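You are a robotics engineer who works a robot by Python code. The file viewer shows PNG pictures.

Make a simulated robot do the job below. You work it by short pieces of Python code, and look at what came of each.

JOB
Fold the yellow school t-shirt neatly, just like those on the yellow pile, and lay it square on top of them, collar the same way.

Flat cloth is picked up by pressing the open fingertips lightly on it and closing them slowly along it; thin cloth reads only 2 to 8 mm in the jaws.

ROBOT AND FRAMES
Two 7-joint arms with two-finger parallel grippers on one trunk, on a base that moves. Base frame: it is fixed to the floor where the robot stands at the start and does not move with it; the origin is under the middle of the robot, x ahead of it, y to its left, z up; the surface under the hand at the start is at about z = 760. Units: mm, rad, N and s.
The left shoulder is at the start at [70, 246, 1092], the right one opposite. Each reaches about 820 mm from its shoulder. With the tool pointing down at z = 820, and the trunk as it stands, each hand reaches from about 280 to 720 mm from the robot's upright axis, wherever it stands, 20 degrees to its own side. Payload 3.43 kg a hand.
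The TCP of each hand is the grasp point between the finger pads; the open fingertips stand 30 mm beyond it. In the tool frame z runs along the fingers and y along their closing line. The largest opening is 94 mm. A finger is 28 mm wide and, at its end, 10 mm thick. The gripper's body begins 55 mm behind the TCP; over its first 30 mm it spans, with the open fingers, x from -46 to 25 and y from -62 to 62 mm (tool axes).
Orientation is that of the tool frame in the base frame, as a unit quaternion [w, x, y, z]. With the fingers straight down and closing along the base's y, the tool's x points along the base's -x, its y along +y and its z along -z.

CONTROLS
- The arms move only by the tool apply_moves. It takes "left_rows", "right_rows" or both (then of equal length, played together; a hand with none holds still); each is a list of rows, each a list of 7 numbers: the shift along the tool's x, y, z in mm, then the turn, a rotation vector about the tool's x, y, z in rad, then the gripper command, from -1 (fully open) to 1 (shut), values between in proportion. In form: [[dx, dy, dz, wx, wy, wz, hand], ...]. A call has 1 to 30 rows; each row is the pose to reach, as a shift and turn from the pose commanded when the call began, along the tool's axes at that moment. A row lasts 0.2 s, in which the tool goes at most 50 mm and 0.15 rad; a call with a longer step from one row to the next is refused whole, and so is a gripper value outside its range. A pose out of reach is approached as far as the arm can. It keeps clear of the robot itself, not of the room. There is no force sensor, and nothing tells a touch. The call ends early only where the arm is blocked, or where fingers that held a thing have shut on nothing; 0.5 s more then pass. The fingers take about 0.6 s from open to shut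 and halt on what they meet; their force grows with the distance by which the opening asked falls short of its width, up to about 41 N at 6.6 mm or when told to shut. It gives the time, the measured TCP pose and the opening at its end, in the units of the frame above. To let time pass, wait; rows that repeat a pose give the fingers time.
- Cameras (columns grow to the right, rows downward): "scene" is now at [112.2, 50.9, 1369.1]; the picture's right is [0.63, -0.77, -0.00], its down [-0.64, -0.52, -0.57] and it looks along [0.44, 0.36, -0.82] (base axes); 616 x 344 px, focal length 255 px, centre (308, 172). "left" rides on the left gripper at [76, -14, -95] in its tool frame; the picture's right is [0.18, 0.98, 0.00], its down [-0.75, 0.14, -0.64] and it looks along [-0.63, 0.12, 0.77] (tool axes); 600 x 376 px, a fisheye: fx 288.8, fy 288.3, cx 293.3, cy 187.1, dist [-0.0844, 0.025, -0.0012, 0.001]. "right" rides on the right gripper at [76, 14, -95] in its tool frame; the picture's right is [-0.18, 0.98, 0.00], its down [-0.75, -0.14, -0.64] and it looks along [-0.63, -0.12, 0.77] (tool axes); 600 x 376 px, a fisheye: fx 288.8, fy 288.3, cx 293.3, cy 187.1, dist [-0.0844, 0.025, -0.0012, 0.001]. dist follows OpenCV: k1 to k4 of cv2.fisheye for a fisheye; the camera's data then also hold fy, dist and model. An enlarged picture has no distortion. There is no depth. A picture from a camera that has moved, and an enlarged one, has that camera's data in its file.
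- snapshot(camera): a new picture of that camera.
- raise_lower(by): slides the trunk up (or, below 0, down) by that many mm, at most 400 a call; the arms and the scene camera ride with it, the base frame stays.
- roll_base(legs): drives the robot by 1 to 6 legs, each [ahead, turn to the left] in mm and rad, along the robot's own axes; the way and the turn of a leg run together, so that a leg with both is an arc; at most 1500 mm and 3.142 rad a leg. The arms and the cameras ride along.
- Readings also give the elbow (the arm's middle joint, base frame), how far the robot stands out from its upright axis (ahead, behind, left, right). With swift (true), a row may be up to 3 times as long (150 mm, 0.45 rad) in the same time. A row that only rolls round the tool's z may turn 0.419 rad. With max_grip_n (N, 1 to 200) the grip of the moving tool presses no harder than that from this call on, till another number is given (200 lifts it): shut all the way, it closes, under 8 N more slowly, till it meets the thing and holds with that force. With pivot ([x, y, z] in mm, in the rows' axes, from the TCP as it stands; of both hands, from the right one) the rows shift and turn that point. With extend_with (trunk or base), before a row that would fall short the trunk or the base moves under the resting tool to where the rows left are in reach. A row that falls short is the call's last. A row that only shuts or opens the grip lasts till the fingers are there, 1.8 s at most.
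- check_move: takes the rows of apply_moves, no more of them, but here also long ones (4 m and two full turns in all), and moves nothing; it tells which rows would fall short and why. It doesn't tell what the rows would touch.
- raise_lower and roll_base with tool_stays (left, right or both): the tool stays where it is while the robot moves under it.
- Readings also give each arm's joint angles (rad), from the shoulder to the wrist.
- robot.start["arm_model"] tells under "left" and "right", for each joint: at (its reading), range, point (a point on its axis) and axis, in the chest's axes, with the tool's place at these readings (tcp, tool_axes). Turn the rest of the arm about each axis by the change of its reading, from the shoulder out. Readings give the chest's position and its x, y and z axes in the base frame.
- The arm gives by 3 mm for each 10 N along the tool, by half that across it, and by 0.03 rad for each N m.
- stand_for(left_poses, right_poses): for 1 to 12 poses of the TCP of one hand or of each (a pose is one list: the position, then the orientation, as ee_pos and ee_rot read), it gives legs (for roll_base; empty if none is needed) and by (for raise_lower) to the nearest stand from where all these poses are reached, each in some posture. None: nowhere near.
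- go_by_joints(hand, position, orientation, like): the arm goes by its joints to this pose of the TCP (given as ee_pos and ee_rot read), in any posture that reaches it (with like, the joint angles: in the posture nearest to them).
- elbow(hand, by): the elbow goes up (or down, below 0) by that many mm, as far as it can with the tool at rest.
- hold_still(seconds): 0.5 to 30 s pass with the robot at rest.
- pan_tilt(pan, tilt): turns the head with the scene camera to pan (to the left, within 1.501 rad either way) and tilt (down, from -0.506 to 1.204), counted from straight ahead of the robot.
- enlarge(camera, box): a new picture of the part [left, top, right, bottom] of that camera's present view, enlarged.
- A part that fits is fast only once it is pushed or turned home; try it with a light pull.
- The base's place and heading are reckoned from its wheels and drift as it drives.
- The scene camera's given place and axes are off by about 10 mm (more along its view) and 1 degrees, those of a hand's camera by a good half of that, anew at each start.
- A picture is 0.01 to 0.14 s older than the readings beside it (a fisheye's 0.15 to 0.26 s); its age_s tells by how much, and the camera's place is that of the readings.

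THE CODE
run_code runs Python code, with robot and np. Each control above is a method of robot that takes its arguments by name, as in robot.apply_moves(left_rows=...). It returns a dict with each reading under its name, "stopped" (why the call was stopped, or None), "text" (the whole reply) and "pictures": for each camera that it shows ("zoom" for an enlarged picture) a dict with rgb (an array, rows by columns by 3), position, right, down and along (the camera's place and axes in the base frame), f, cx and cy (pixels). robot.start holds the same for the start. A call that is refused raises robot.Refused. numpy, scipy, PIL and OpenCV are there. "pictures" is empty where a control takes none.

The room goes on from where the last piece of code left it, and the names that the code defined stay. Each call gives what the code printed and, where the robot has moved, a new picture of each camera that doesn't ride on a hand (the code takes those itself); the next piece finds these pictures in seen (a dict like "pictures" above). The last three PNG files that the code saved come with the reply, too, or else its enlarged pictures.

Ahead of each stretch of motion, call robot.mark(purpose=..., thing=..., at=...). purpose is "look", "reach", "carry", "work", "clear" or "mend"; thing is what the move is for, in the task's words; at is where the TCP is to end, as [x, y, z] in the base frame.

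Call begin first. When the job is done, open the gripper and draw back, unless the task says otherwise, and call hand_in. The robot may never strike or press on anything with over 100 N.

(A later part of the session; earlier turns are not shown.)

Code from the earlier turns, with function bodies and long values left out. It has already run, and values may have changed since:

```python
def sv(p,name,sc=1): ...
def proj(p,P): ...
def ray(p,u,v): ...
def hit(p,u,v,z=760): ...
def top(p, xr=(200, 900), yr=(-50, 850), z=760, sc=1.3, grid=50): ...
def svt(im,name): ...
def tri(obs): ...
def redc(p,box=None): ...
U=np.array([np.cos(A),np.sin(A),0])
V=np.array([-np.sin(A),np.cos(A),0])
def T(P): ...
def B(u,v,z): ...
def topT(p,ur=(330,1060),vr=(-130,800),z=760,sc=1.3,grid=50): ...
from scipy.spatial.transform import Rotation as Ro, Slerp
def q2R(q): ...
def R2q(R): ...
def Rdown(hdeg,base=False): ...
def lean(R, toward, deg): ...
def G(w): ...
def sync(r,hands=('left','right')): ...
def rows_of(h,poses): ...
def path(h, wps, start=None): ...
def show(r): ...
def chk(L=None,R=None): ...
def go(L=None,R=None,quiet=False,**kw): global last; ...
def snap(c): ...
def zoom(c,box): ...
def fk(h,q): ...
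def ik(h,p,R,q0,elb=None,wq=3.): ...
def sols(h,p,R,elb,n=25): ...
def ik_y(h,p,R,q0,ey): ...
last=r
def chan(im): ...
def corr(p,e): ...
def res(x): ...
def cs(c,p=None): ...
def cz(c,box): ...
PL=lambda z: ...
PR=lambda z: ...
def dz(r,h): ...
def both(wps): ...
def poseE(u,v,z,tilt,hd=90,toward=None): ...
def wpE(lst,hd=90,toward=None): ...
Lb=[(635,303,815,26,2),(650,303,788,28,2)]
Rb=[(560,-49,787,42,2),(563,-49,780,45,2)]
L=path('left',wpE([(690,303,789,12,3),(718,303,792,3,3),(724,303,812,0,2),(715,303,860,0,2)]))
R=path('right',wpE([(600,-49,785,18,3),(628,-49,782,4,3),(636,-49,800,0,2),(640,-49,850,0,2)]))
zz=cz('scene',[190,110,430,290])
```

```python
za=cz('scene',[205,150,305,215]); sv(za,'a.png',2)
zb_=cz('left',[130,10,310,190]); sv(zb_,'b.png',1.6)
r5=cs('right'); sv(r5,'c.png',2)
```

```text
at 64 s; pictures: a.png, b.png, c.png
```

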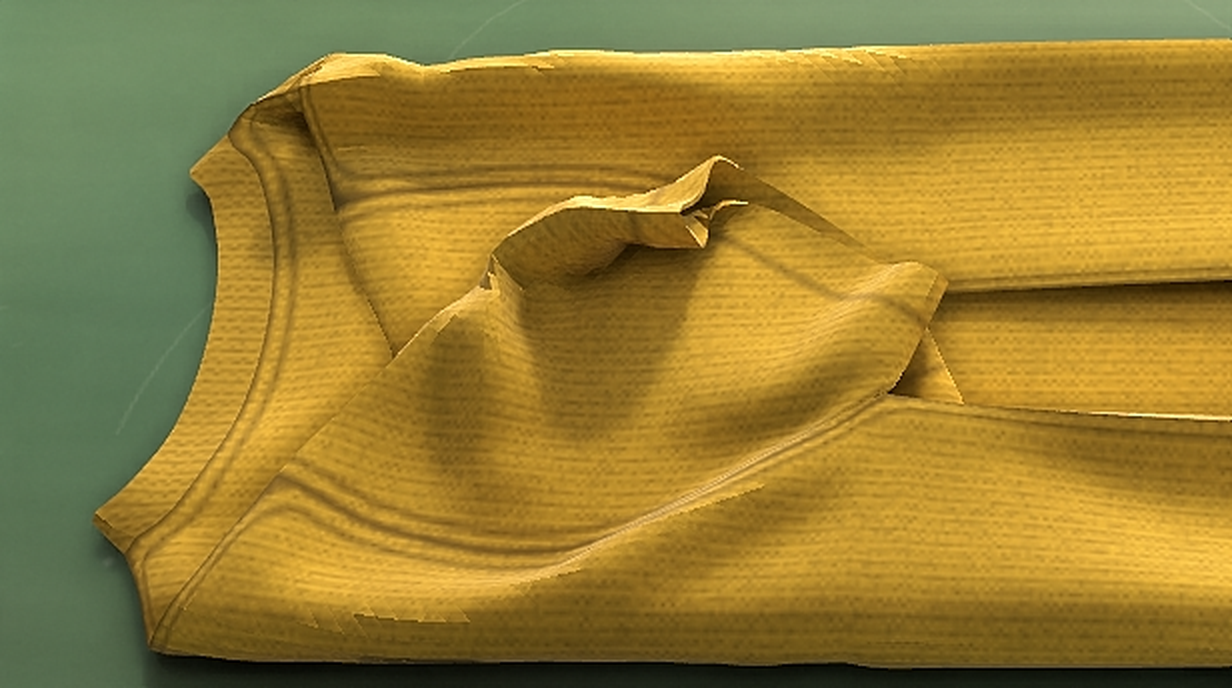

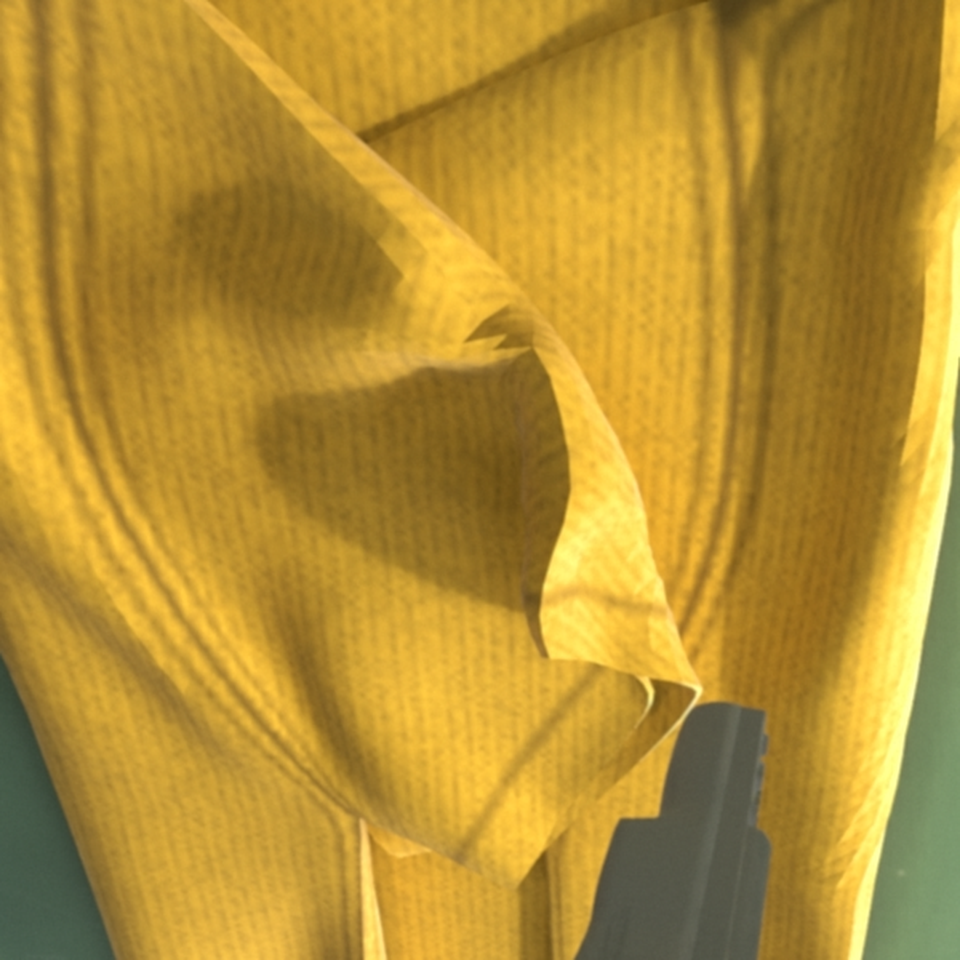

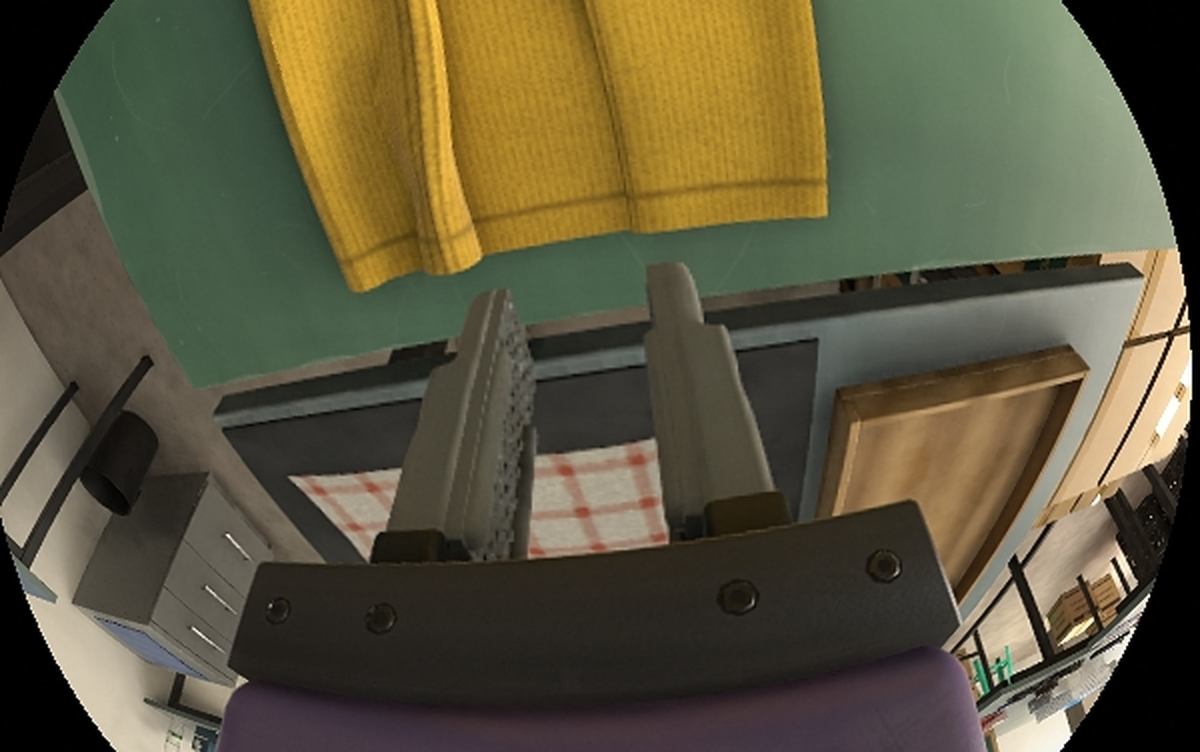

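```python
def tt(a,b): X,e=tri([a,b]); return np.round(T(X),1),e
print('tip',tt((za,706/2,247/2),(zb_,548/1.6,657/1.6)))
print('cuff apex',tt((za,720/2,157/2),(zb_,700/1.6,690/1.6)))
print('kink',tt((za,494/2,257/2),(zb_,533/1.6,347/1.6)))
print('armpit',tt((za,888/2,394/2),(zb_,362/1.6,818/1.6)))
print('under corner',tt((za,947/2,283/2),(zb_,518/1.6,886/1.6)))
zh_=cz('scene',[350,145,410,220]); sv(zh_,'a.png',2)
print('hem far',T(hit(r5,828/2,216/2,768)),'hem near',T(hit(r5,355/2,292/2,768)))
print('curl',tt((zz,914/2,313/2),(r5,440/2,274/2)),'N edge',tt((zz,895/2,245/2),(r5,634/2,233/2)),'far',tt((zz,881/2,165/2),(r5,828/2,216/2)))
```

```text
tip (array([651.8, 277.5, 782.8]), [np.float64(0.7), np.float64(0.7)])
cuff apex (array([682.8, 276.3, 782.9]), [np.float64(1.2), np.float64(1.2)])
kink (array([649.9, 334.3, 780.8]), [np.float64(0.5), np.float64(0.5)])
armpit (array([607.4, 226.6, 779. ]), [np.float64(0.7), np.float64(0.7)])
under corner (array([642.6, 212.9, 779.1]), [np.float64(0.8), np.float64(0.8)])
hem far [737.85 -69.87 768.  ] hem near [528.73 -69.85 768.  ]
curl (array([581.8, -58.6, 793.1]), [np.float64(0.4), np.float64(0.4)]) N edge (array([654.9, -64.6, 772.8]), [np.float64(0.6), np.float64(0.6)]) far (array([737.3, -68.9, 769. ]), [np.float64(0.5), np.float64(0.5)])
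at 64 s; pictures: a.png
```

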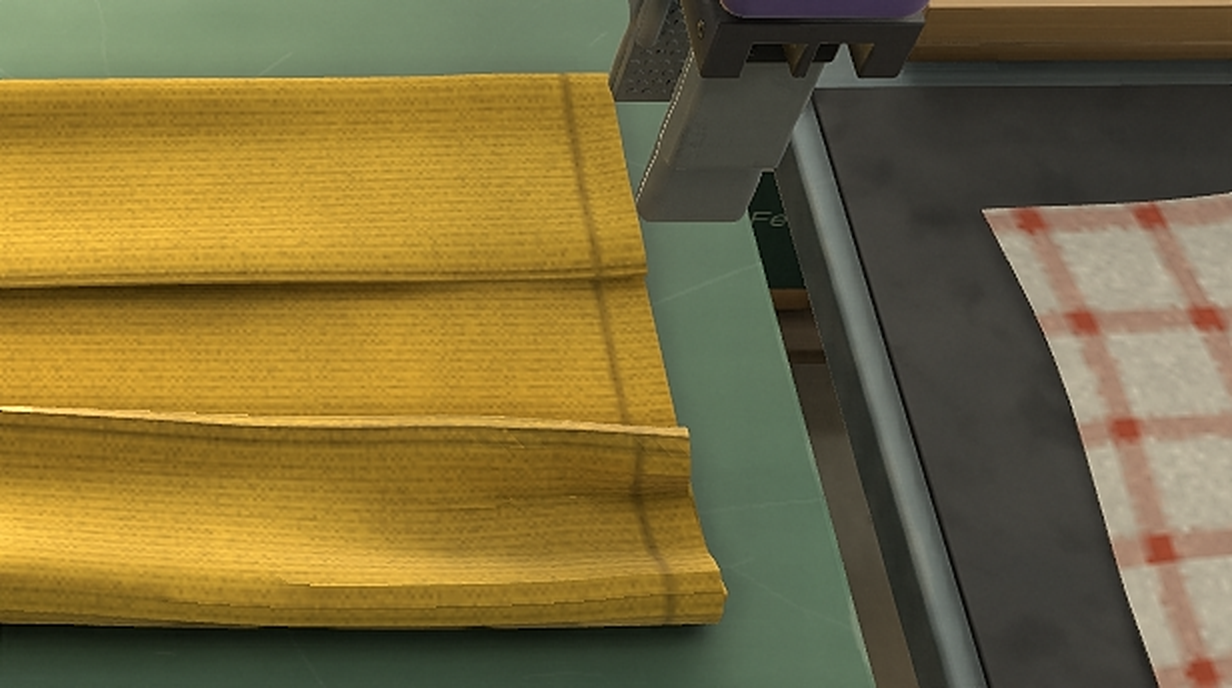

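```python
RL3=Rdown(180); RR3=Rdown(0)
R=path('right',[(B(708,-47,850),RR3,G(38),11),(B(708,-47,791),None,None,3)])
L=path('left',[(B(558,-20,860),RL3,G(38),11),(B(558,-47,820),None,None,1),(B(558,-47,791),None,None,2)])
chk(L,R)
L2=L+path('left',[(B(558,0,900),None,None,3),(B(558,150,1000),None,None,4)],start=L[-1])
R2=R+path('right',[(B(708,0,900),None,None,3),(B(708,150,1000),None,None,4)],start=R[-1])
chk(L2,R2)
```

```text
left hand would fall short: row 12, 13, 14 (row 12: the arm would meet the robot's body; short by 17.0 mm and 0.0 rad; no clear posture reaches the last pose from here; it does with the base 100.0 mm ahead and 0.0 to the left; it does with the tool turned by [0.052, -0.262, 0.0] rad about the base axes; with extend_with the robot looks for a place from which the rows are in reach)
left hand would fall short: row 12, 13, 14 (row 12: the arm would meet the robot's body; short by 17.0 mm and 0.0 rad; another posture of the arm reaches the last pose; with extend_with the robot looks for a place from which the rows are in reach)
right hand would fall short: row 15 (row 15: the arm would meet the other arm; short by 22.0 mm and 0.0 rad; another posture of the arm reaches the last pose; with extend_with the robot looks for a place from which the rows are in reach)
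at 64 s; pictures: scene
```

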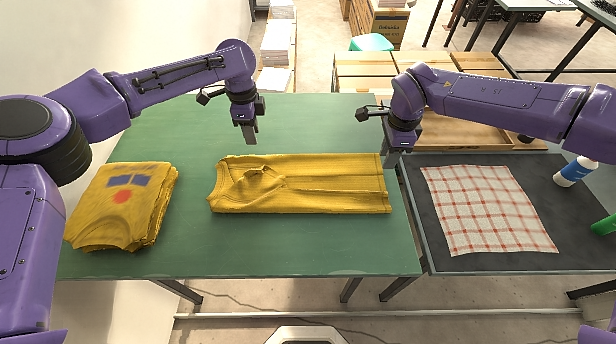

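```python
sN=cs('scene')
zpipe=cz('scene',[230,290,390,344]); sv(zpipe,'a.png',2)
def virt(poses,th,fw=0):
    x,y,hd=last['robot x, y, heading']; c=np.array([x,y,0]); Rz=Ro.from_rotvec([0,0,-np.radians(th)]).as_matrix()
    return [(c+Rz@(p-c-fw*U),Rz@R_,g) for p,R_,g in poses]
def vchk(Lw,Rw,th,fw=0):
    def cv_(w): return [(*virt([(p,R_,0)],th,fw)[0][:2],g,n) for p,R_,g,n in w]
    L=path('left',cv_(Lw)) if Lw else None; R=path('right',cv_(Rw)) if Rw else None
    print('th',th,'fw',fw,end=': '); chk(L,R)
def seq(uL,uR,lnL=0,tf=25):
    def P(u,hd,v,z,t,ln=0):
        R_=lean(lean(Rdown(hd),V,t),-U,ln); return B(u,v,z)-30*R_[:,2],R_
    pts=[(-47,820,0,6),(-47,761,0,2),(-40,850,0,2),(-30,960,0,3),(40,965,10,2),(110,900,20,2),(150,790,tf,3)]
    Lw=[(*P(uL,180,v,z,t,lnL if i<3 else 0),G(38),n) for i,(v,z,t,n) in enumerate(pts)]
    Rw=[(*P(uR,0,v,z,t),G(38),n) for v,z,t,n in pts]
    return Lw,Rw
for th,fw,ln,tf in [(0,0,10,10),(-5,0,5,0),(-10,0,0,0),(0,25,0,20),(-5,25,0,10),(0,25,6,20)]:
    print('lean',ln,'tf',tf,end=' '); vchk(*seq(556,704,ln,tf),th,fw)
```

```text
lean 10 tf 10 th 0 fw 0: right hand would fall short: row 14 (row 14: the arm would meet the other arm; short by 9.0 mm and 0.017 rad; another posture of the arm reaches the last pose; with extend_with the robot looks for a place from which the rows are in reach)
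lean 5 tf 0 th -5 fw 0: left hand would fall short: row 11, 12, 13 (row 11: the arm would meet the other arm; short by 15.0 mm and 0.017 rad; another posture of the arm reaches the last pose; with extend_with the robot looks for a place from which the rows are in reach)
right hand would fall short: row 14, 15, 17, 18 (row 14: the arm would meet the other arm; short by 24.0 mm and 0.052 rad; another posture of the arm reaches the last pose; with extend_with the robot looks for a place from which the rows are in reach)
lean 0 tf 0 th -10 fw 0: left hand would fall short: row 6 (row 6: the arm would meet the other arm; short by 33.0 mm and 0.192 rad; another posture of the arm reaches the last pose; with extend_with the robot looks for a place from which the rows are in reach)
right hand would fall short: row 6, 16, 17, 18, 19, 20 (row 6: the arm would meet the other arm; short by 7.0 mm and 0.07 rad; no clear posture reaches the last pose from here; it does with the base 100.0 mm ahead and 0.0 to the left; it does with the tool turned by [0.471, -0.209, 0.0] rad about the base axes; with extend_with the robot looks for a place from which the rows are in reach)
lean 0 tf 20 th 0 fw 25: left hand would fall short: row 8 (row 8: the arm would meet the robot's body; short by 16.0 mm and 0.0 rad; another posture of the arm reaches the last pose; with extend_with the robot looks for a place from which the rows are in reach)
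lean 0 tf 10 th -5 fw 25: left hand would fall short: row 12, 13 (row 12: the arm would meet the other arm; short by 29.0 mm and 0.0 rad; another posture of the arm reaches the last pose; with extend_with the robot looks for a place from which the rows are in reach)
right hand would fall short: row 14 (row 14: the arm would meet the other arm; short by 22.0 mm and 0.052 rad; no clear posture reaches the last pose from here; it does with the base 100.0 mm ahead and 0.0 to the left; it does with the tool turned by [0.227, -0.122, 0.035] rad about the base axes; with extend_with the robot looks for a place from which the rows are in reach)
lean 6 tf 20 th 0 fw 25: every row is in reach
at 64 s; pictures: scene, a.png
```

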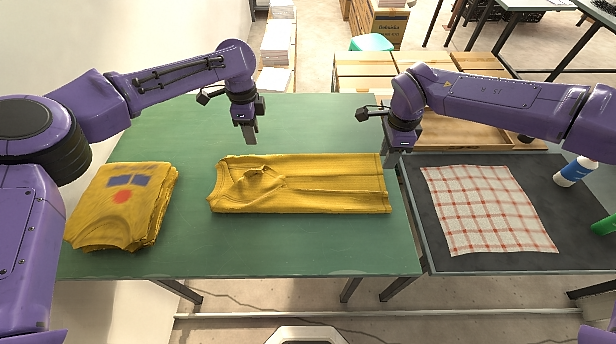

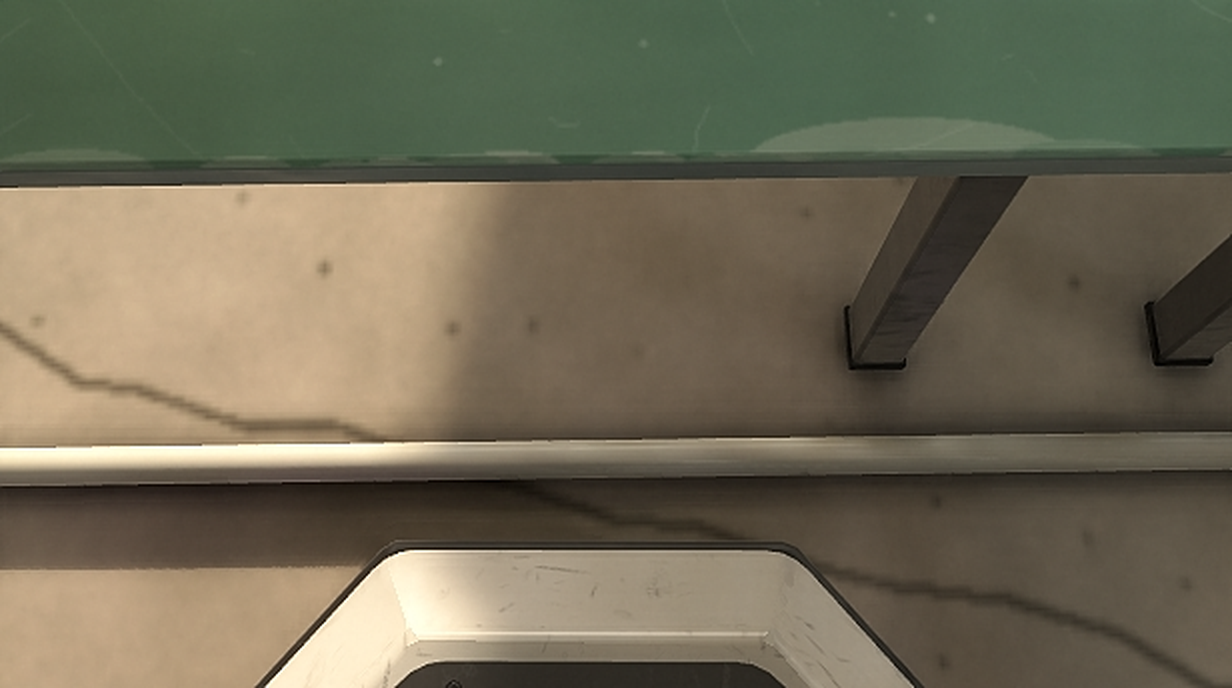

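```python
def P3(u,hd,v,z,t,ln=0):
    R_=lean(lean(Rdown(hd),-U,ln),V,t); return B(u,v,z)-30*R_[:,2],R_
def seq(uL,uR,ln,tf,nl=6):
    pts=[(-47,810,0,nl),(-47,761,0,2),(-47,850,0,2),(-45,980,0,3),(10,970,5,2),(65,940,10,2),(126,884,16,2),(150,824,tf,2),(151,790,tf,1),(170,800,tf,1),(170,860,0,2)]
    return [(*P3(uL,180,v,z,t,ln),G(38),n) for v,z,t,n in pts],[(*P3(uR,0,v,z,t),G(38),n) for v,z,t,n in pts]
for uL,uR,ln,tf in [(556,706,8,15),(556,706,10,15),(554,706,12,20),(554,708,10,10)]:
    print(uL,uR,ln,tf,end=' '); vchk(*seq(uL,uR,ln,tf,11),0,0)
```

```text
556 706 8 15 th 0 fw 0: left hand would fall short: row 13 (row 13: the arm would meet the robot's body; short by 11.0 mm and 0.0 rad; another posture of the arm reaches the last pose; with extend_with the robot looks for a place from which the rows are in reach)
right hand would fall short: row 27, 28 (row 27: joint 2 at its end (1 is at the shoulder); short by 12.0 mm and 0.0 rad; another posture of the arm reaches the last pose; with extend_with the robot looks for a place from which the rows are in reach)
556 706 10 15 th 0 fw 0: right hand would fall short: row 27, 28 (row 27: joint 2 at its end (1 is at the shoulder); short by 12.0 mm and 0.0 rad; another posture of the arm reaches the last pose; with extend_with the robot looks for a place from which the rows are in reach)
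554 706 12 20 th 0 fw 0: right hand would fall short: row 26, 27, 28, 29 (row 26: joint 2 at its end (1 is at the shoulder); short by 18.0 mm and 0.017 rad; another posture of the arm reaches the last pose; with extend_with the robot looks for a place from which the rows are in reach)
554 708 10 10 th 0 fw 0: right hand would fall short: row 28 (row 28: joint 2 at its end (1 is at the shoulder); short by 8.0 mm and 0.0 rad; another posture of the arm reaches the last pose; with extend_with the robot looks for a place from which the rows are in reach)
at 64 s; pictures: scene
```

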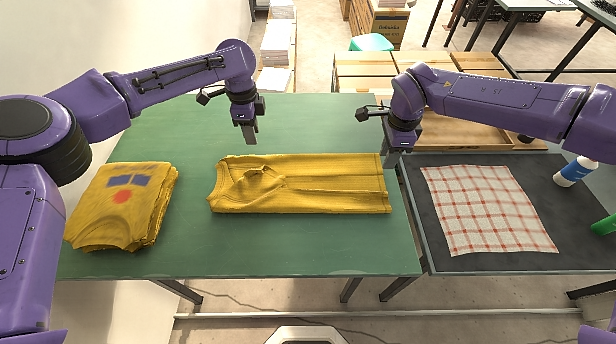

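```python
uL,uR=556,707
robot.mark(purpose='reach',thing='yellow school t-shirt',at=[*P3(uL,180,-47,763.3,0,10)[0]])
L=path('left',[(*P3(uL,180,-47,812,0,10),G(38),12),(*P3(uL,180,-47,775,0,10),None,2),(*P3(uL,180,-47,763.3,0,10),None,2)])
R=path('right',[(*P3(uR,0,-47,830,0),G(38),9),(*P3(uR,0,-47,812,0),None,3),(*P3(uR,0,-47,775,0),None,2),(*P3(uR,0,-47,761.3,0),None,2)])
t=robot.check_move(left_rows=rows_of('left',L),right_rows=rows_of('right',R))['text']; print(t)
if 'every row' in t:
    r=go(L,R)
    sv(cz('scene',[300,120,440,240]),'a.png',2); sv(snap('left'),'b.png',2); sv(snap('right'),'c.png',2)
```

```text
every row is in reach
Traceback (most recent call last):
  File "code33", line 8, in <module>
    r=go(L,R)
  File "code6", line 47, in go
    r=robot.apply_moves(**kw); last=r
Refused: row 1 steps farther than a row can; nothing moved
at 64 s; pictures: scene
```

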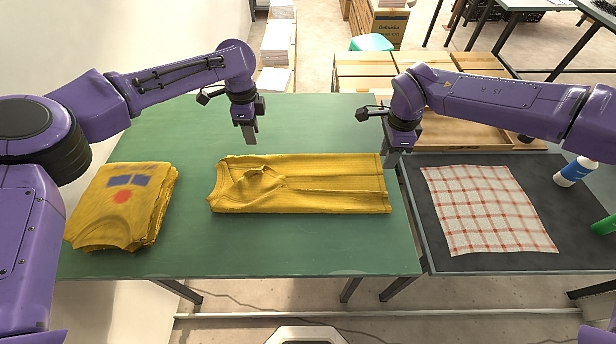

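```python
R=path('right',[(*P3(uR,0,-47,822,0),G(38),11),(*P3(uR,0,-47,812,0),None,1),(*P3(uR,0,-47,775,0),None,2),(*P3(uR,0,-47,761.3,0),None,2)])
t=robot.check_move(left_rows=rows_of('left',L),right_rows=rows_of('right',R))['text']; print(t)
if 'every row' in t:
    r=go(L,R)
    sv(cz('scene',[300,120,440,240]),'a.png',2); sv(snap('left'),'b.png',2); sv(snap('right'),'c.png',2)
```

```text
every row is in reach
left uvz [550.3 -47.7 795.7] err [-0.5 -0.7  2.9] w 38.2 elbow [ 410.  263. 1048.] q [ 1.42 -0.4   1.37  0.91 -1.3  -1.6   1.84]
right uvz [706.7 -46.8 794. ] err [-0.3  0.2  2.7] w 38.2 elbow [ 426. -196. 1094.] q [1.63 0.46 1.11 1.1  1.42 1.43 0.16]
t 68.7 stopped None base [54.9, 172.3, 0.184] chest z 1091.8 out [720.0, 270.0, 320.0, 430.0]
at 69 s; pictures: scene, a.png, b.png, c.png
```

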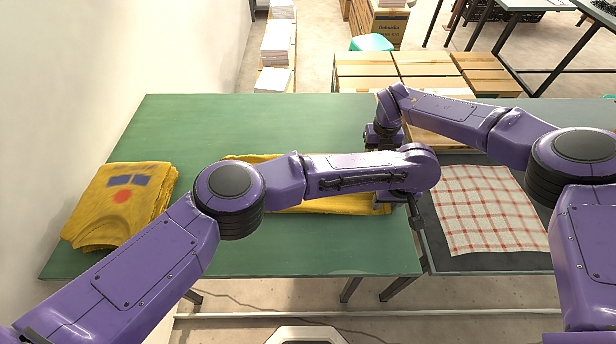

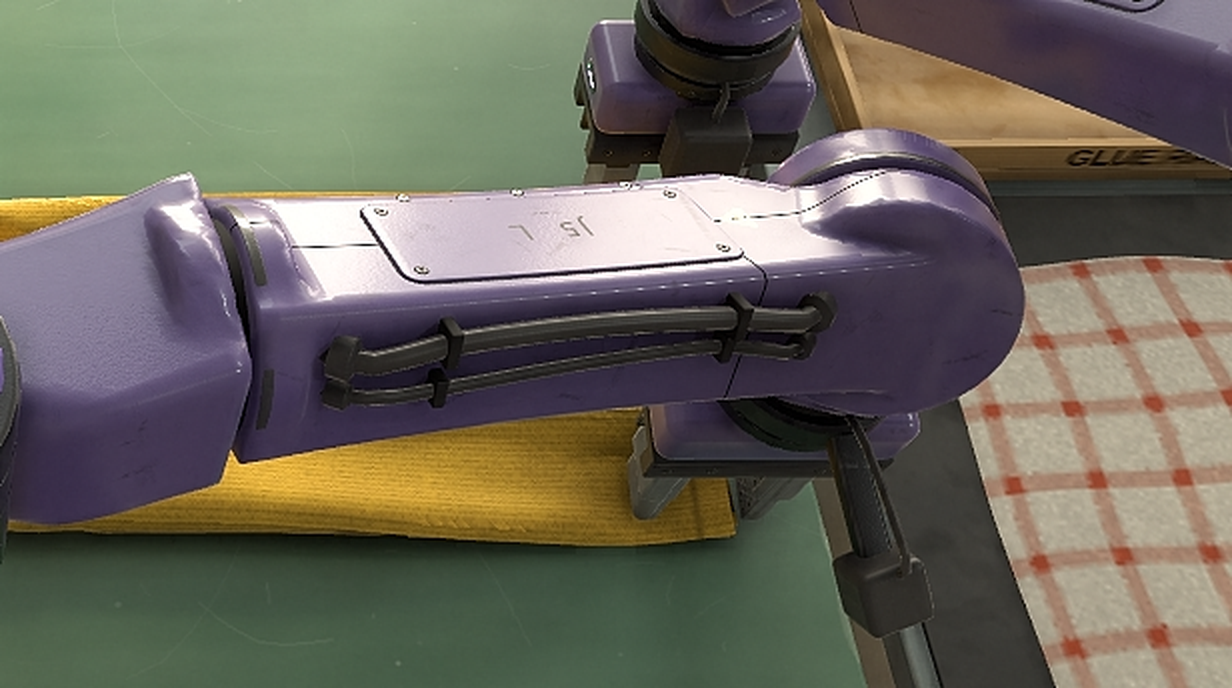

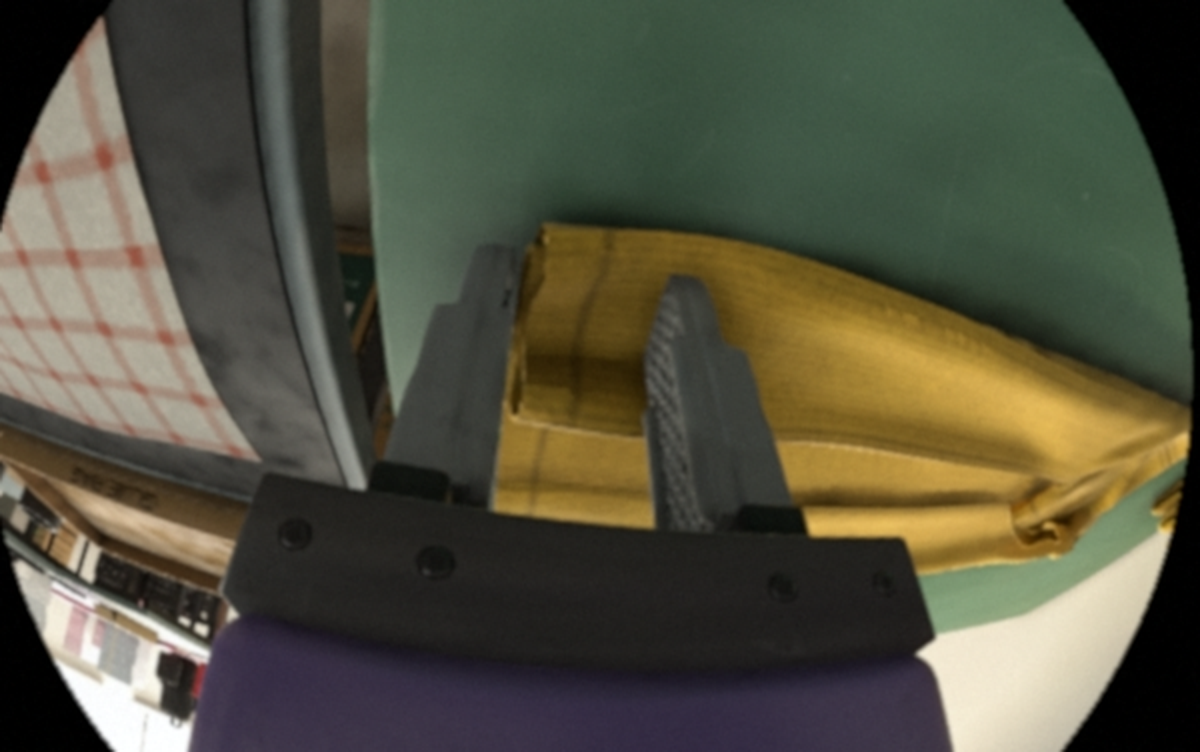

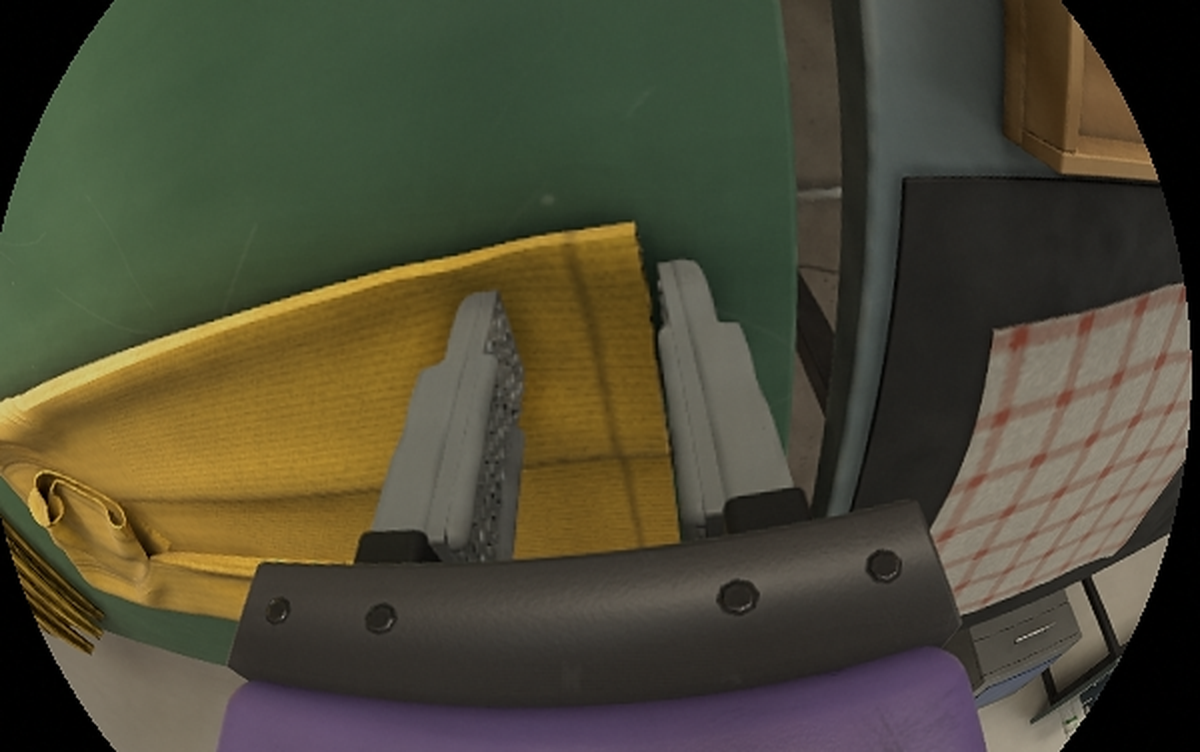

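```python
robot.mark(purpose='work',thing='yellow school t-shirt',at=[*P3(uL,180,151,790,10,10)[0]])
r=go(path('left',[(None,None,1,4)]),path('right',[(None,None,1,4)]),max_grip_n=20)
def w3(pts): return (path('left',[(*P3(uL,180,v,z,t,10),g,n) for v,z,t,g,n in pts]),path('right',[(*P3(uR,0,v,z,t),g,n) for v,z,t,g,n in pts]))
if min(r['left_grip_width'],r['right_grip_width'])>2:
    r=go(*w3([(-47,775,0,None,1),(-47,840,0,None,3)]))
sv(cz('scene',[200,110,440,250]),'a.png',2); sv(snap('left'),'b.png',2); sv(snap('right'),'c.png',2)
```

```text
left uvz [550.2 -46.6 795.8] err [-0.6  0.4  3. ] w 4.8 elbow [ 411.  264. 1048.] q [ 1.42 -0.4   1.37  0.91 -1.29 -1.59  1.84]
right uvz [706.3 -45.1 795.1] err [-0.7  1.9  3.8] w 5.2 elbow [ 428. -195. 1095.] q [1.63 0.46 1.11 1.11 1.42 1.43 0.17]
t 71.5 stopped None base [54.9, 172.3, 0.184] chest z 1091.6 out [720.0, 270.0, 320.0, 430.0]
left uvz [551.2 -47.4 869.9] err [ 0.4 -0.4  0.4] w 4.6 elbow [ 419.  272. 1085.] q [ 1.58 -0.36  1.46  0.99 -1.14 -1.74  1.91]
right uvz [706.8 -46.5 870.4] err [-0.2  0.5  0.4] w 5.6 elbow [ 418. -206. 1132.] q [1.79 0.5  1.11 1.18 1.43 1.58 0.12]
t 72.9 stopped None base [54.8, 172.3, 0.184] chest z 1086.2 out [720.0, 270.0, 320.0, 440.0]
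at 73 s; pictures: scene, a.png, b.png, c.png
```

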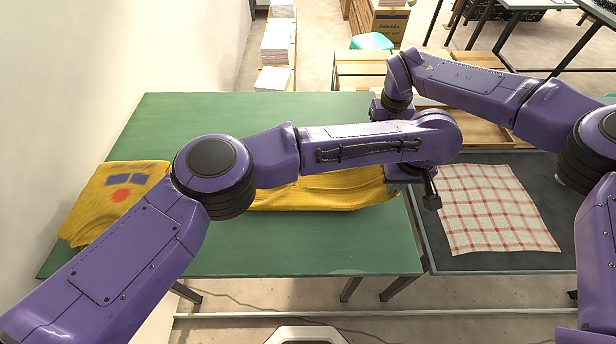

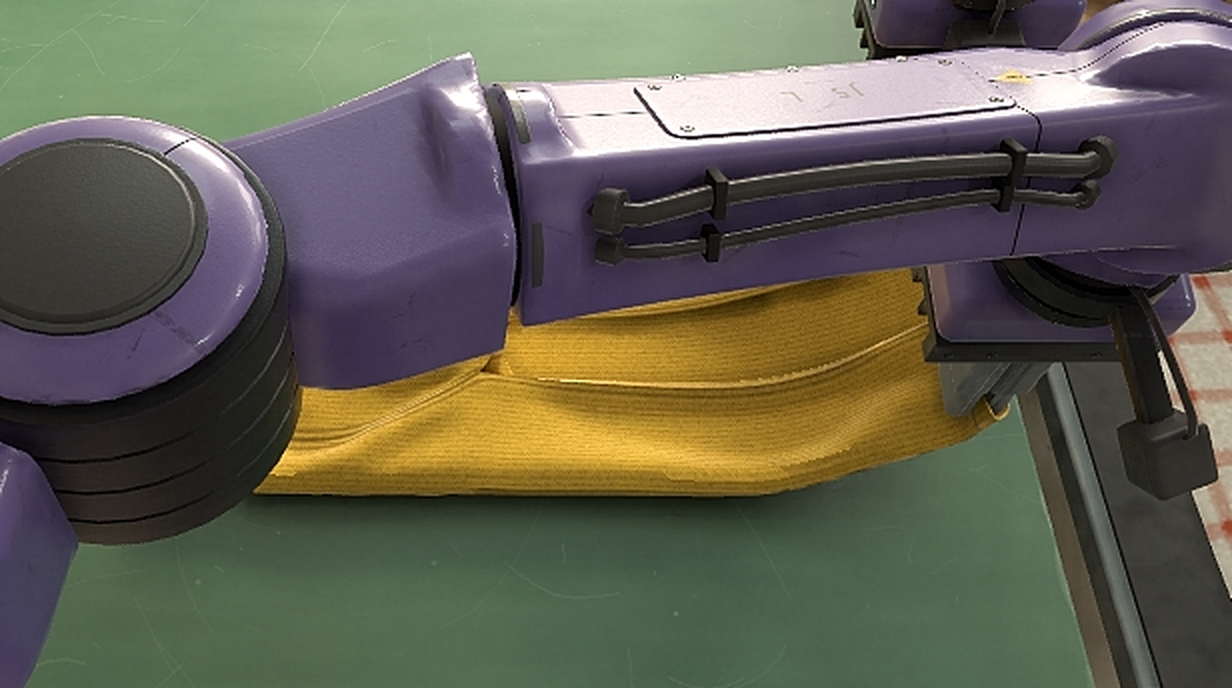

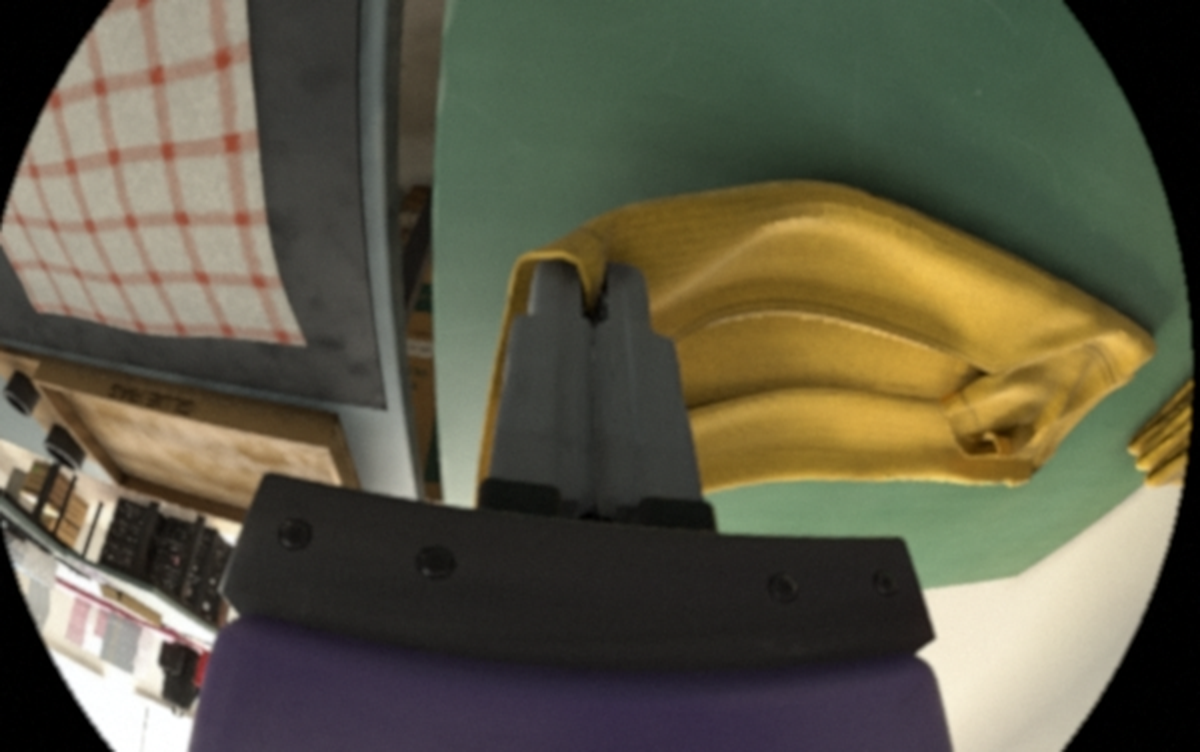

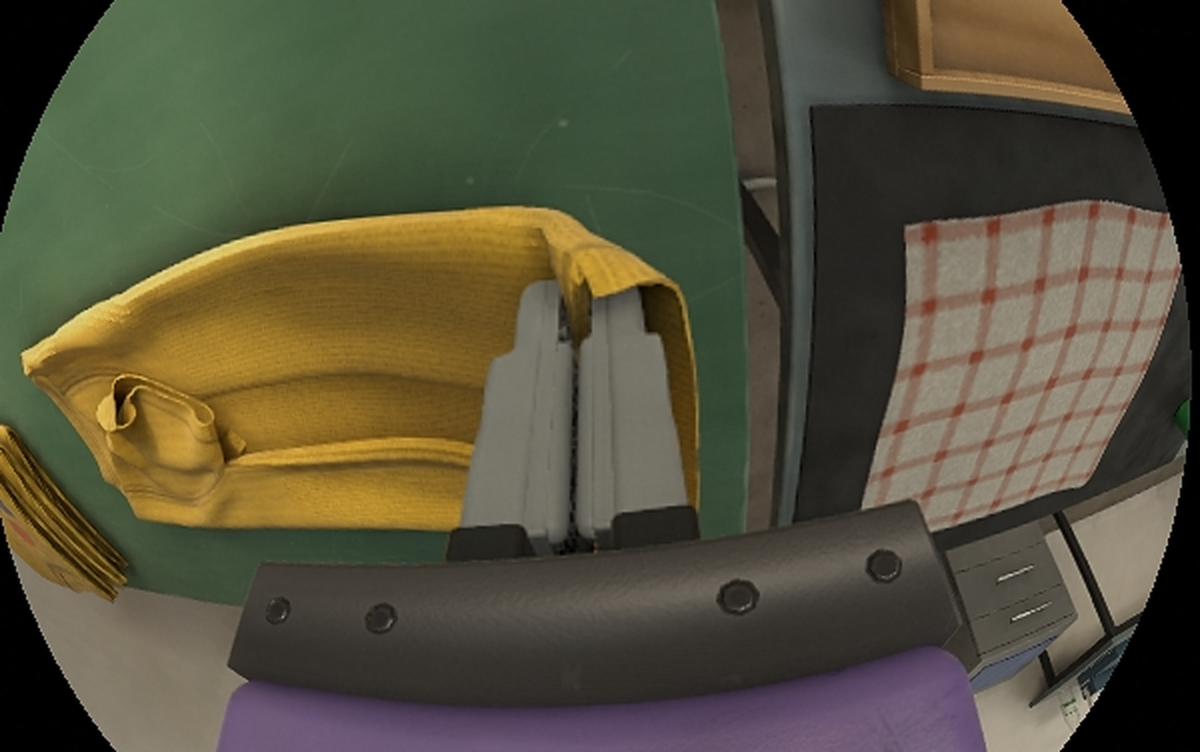

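```python
Lp,Rp=w3([(-47,910,0,None,3),(-45,978,0,None,3),(10,968,3,None,2),(60,942,6,None,2)])
t=robot.check_move(left_rows=rows_of('left',Lp),right_rows=rows_of('right',Rp))['text']; print(t)
if 'every row' in t:
    r=go(Lp,Rp)
    a=cs('left');b=cs('right');c=cz('scene',[200,110,440,250])
    svt(np.hstack([topT(p,ur=(470,800),vr=(-80,330),z=770,sc=1.4,grid=50) for p in (a,b)]),'a.png'); sv(a,'b.png',2); sv(b,'c.png',2)
```

```text
every row is in reach
left uvz [550.6  62.5 971.4] err [-0.2 -0.6  0. ] w 4.6 elbow [ 447.  409. 1130.] q [ 1.72  0.13  1.62  1.56 -1.   -1.84  2.03]
right uvz [707.   62.2 971.3] err [-0.  -0.9 -0.5] w 5.6 elbow [ 432. -109. 1178.] q [1.94 0.16 1.11 0.96 1.43 1.87 0.09]
t 75.7 stopped None base [54.8, 172.3, 0.184] chest z 1085.6 out [720.0, 270.0, 320.0, 350.0]
at 76 s; pictures: scene, a.png, b.png, c.png
```

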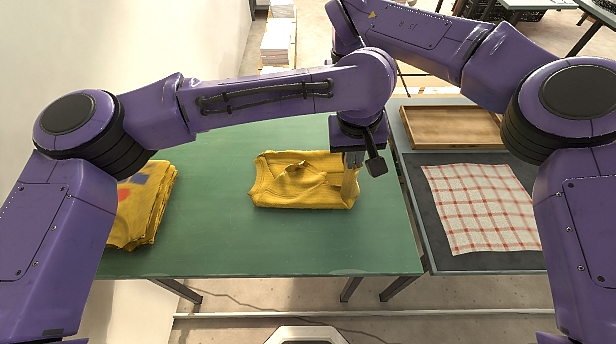

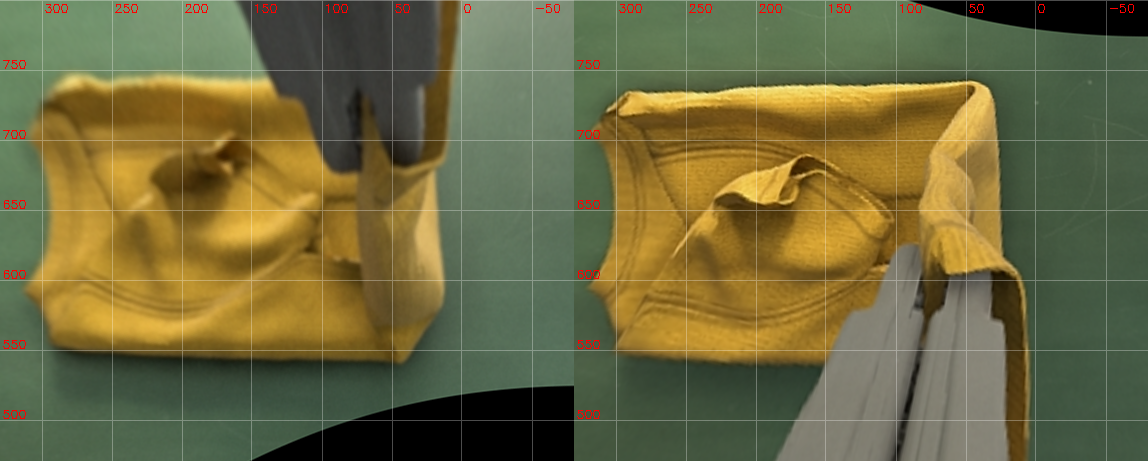

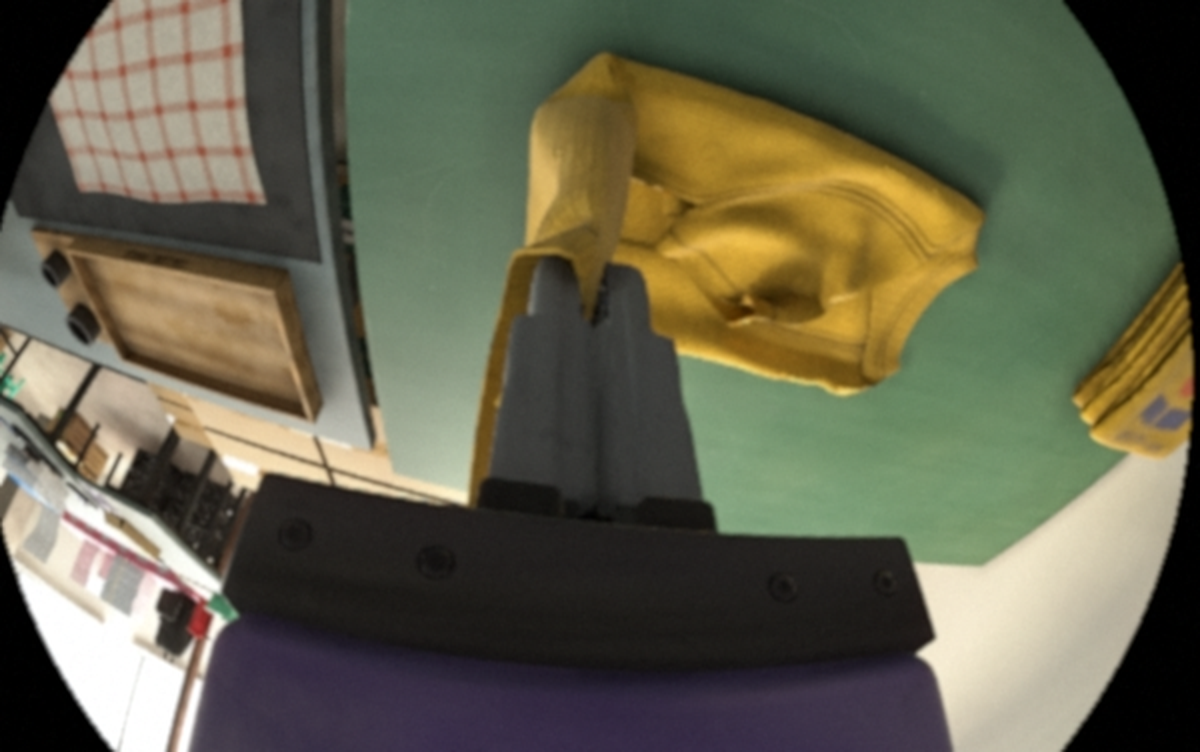

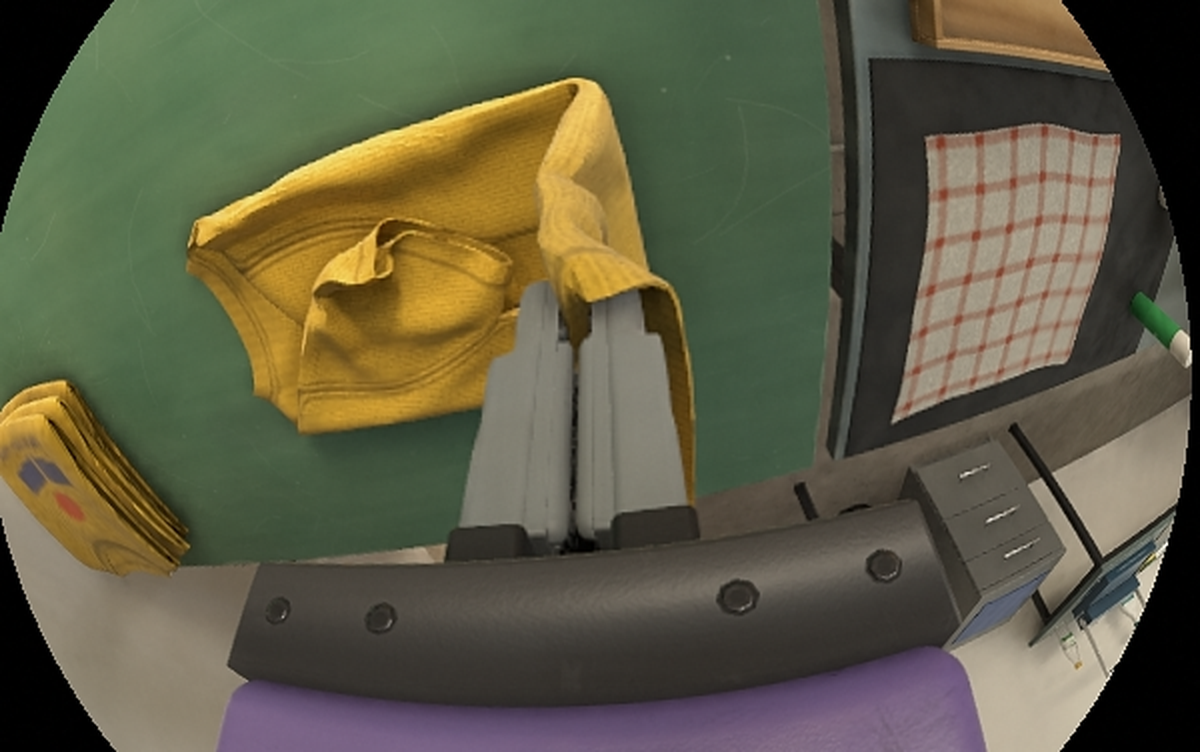

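```python
c=cz('scene',[230,120,390,230]); svt(topT(c,ur=(470,800),vr=(-80,360),z=770,sc=2.4,grid=50),'a.png')
def W3(pts): return [(*P3(uL,180,v,z,t,10),g,n) for v,z,t,g,n in pts],[(*P3(uR,0,v,z,t),g,n) for v,z,t,g,n in pts]
for vv in (135,160): vchk(*W3([(vv,940,6,None,2)]),0)
for th in (14,18,22):
    vchk(*W3([(150,940,6,None,2),(200,915,10,None,2),(245,860,15,None,2),(260,815,18,None,2),(258,790,18,None,1),(275,800,12,None,1),(280,860,5,None,2)]),th)
```

```text
th 0 fw 0: every row is in reach
th 0 fw 0: every row is in reach
th 14 fw 0: right hand would fall short: row 8, 9 (row 8: the arm is stretched; short by 13.0 mm and 0.017 rad; no clear posture reaches the last pose from here; it does with the base 100.0 mm ahead and 0.0 to the left and the trunk moved by -150.0; it does with the tool turned by [0.175, -0.192, 0.017] rad about the base axes; with extend_with the robot looks for a place from which the rows are in reach)
th 18 fw 0: every row is in reach
th 22 fw 0: every row is in reach
at 77 s; pictures: scene, a.png
```

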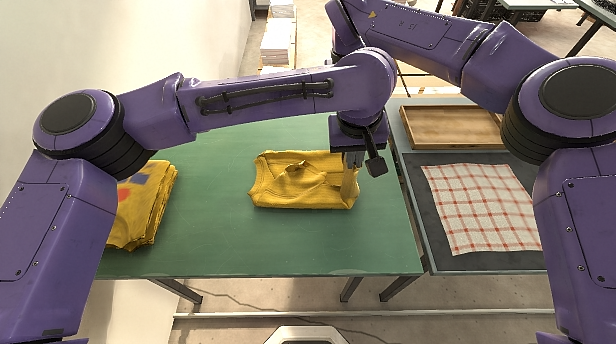

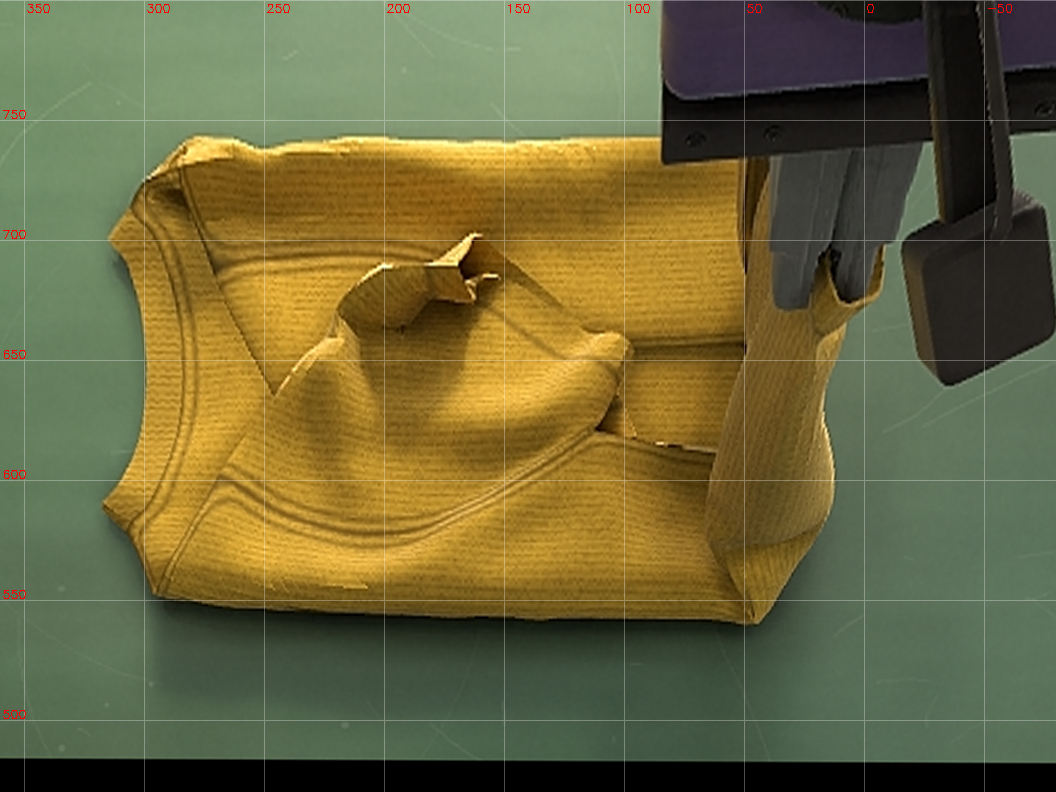

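```python
r=go(*w3([(155,938,6,None,3)]))
r=robot.roll_base(legs=[[0,float(np.radians(22))]],tool_stays='both'); last=r; show(r); sync(r)
c=cz('scene',[250,90,500,290]); svt(topT(c,ur=(470,800),vr=(-80,360),z=770,sc=2.4,grid=50),'a.png')
a=cs('left');b=cs('right')
svt(np.hstack([topT(p,ur=(470,800),vr=(-30,380),z=770,sc=1.4,grid=50) for p in (a,b)]),'b.png');sv(a,'c.png',2)
```

```text
left uvz [551.1 157.5 967.2] err [ 0.3 -0.5 -0.2] w 4.6 elbow [ 432.  500. 1122.] q [ 1.7   0.44  1.63  1.82 -1.   -1.84  1.98]
right uvz [707.1 158.4 967.9] err [0.1 0.3 0.1] w 5.6 elbow [ 430.  -12. 1152.] q [ 1.85 -0.18  1.1   0.58  1.44  1.95  0.04]
t 78.0 stopped None base [54.8, 172.3, 0.184] chest z 1086.3 out [720.0, 270.0, 400.0, 310.0]
left uvz [550.7 157.2 967.3] err [-0.1 -0.9 -0.1] w 4.6 elbow [ 348.  463. 1116.] q [ 1.66 -0.1   1.67  1.39 -1.04 -1.83  1.71]
right uvz [707.1 157.3 968. ] err [ 0.1 -0.9  0.2] w 5.6 elbow [ 511.  -93. 1192.] q [2.06 0.61 1.04 1.39 1.38 1.83 0.44]
t 82.2 stopped None base [55.4, 174.1, 0.571] chest z 1086.9 out [670.0, 270.0, 310.0, 470.0]
at 82 s; pictures: scene, a.png, b.png, c.png
```

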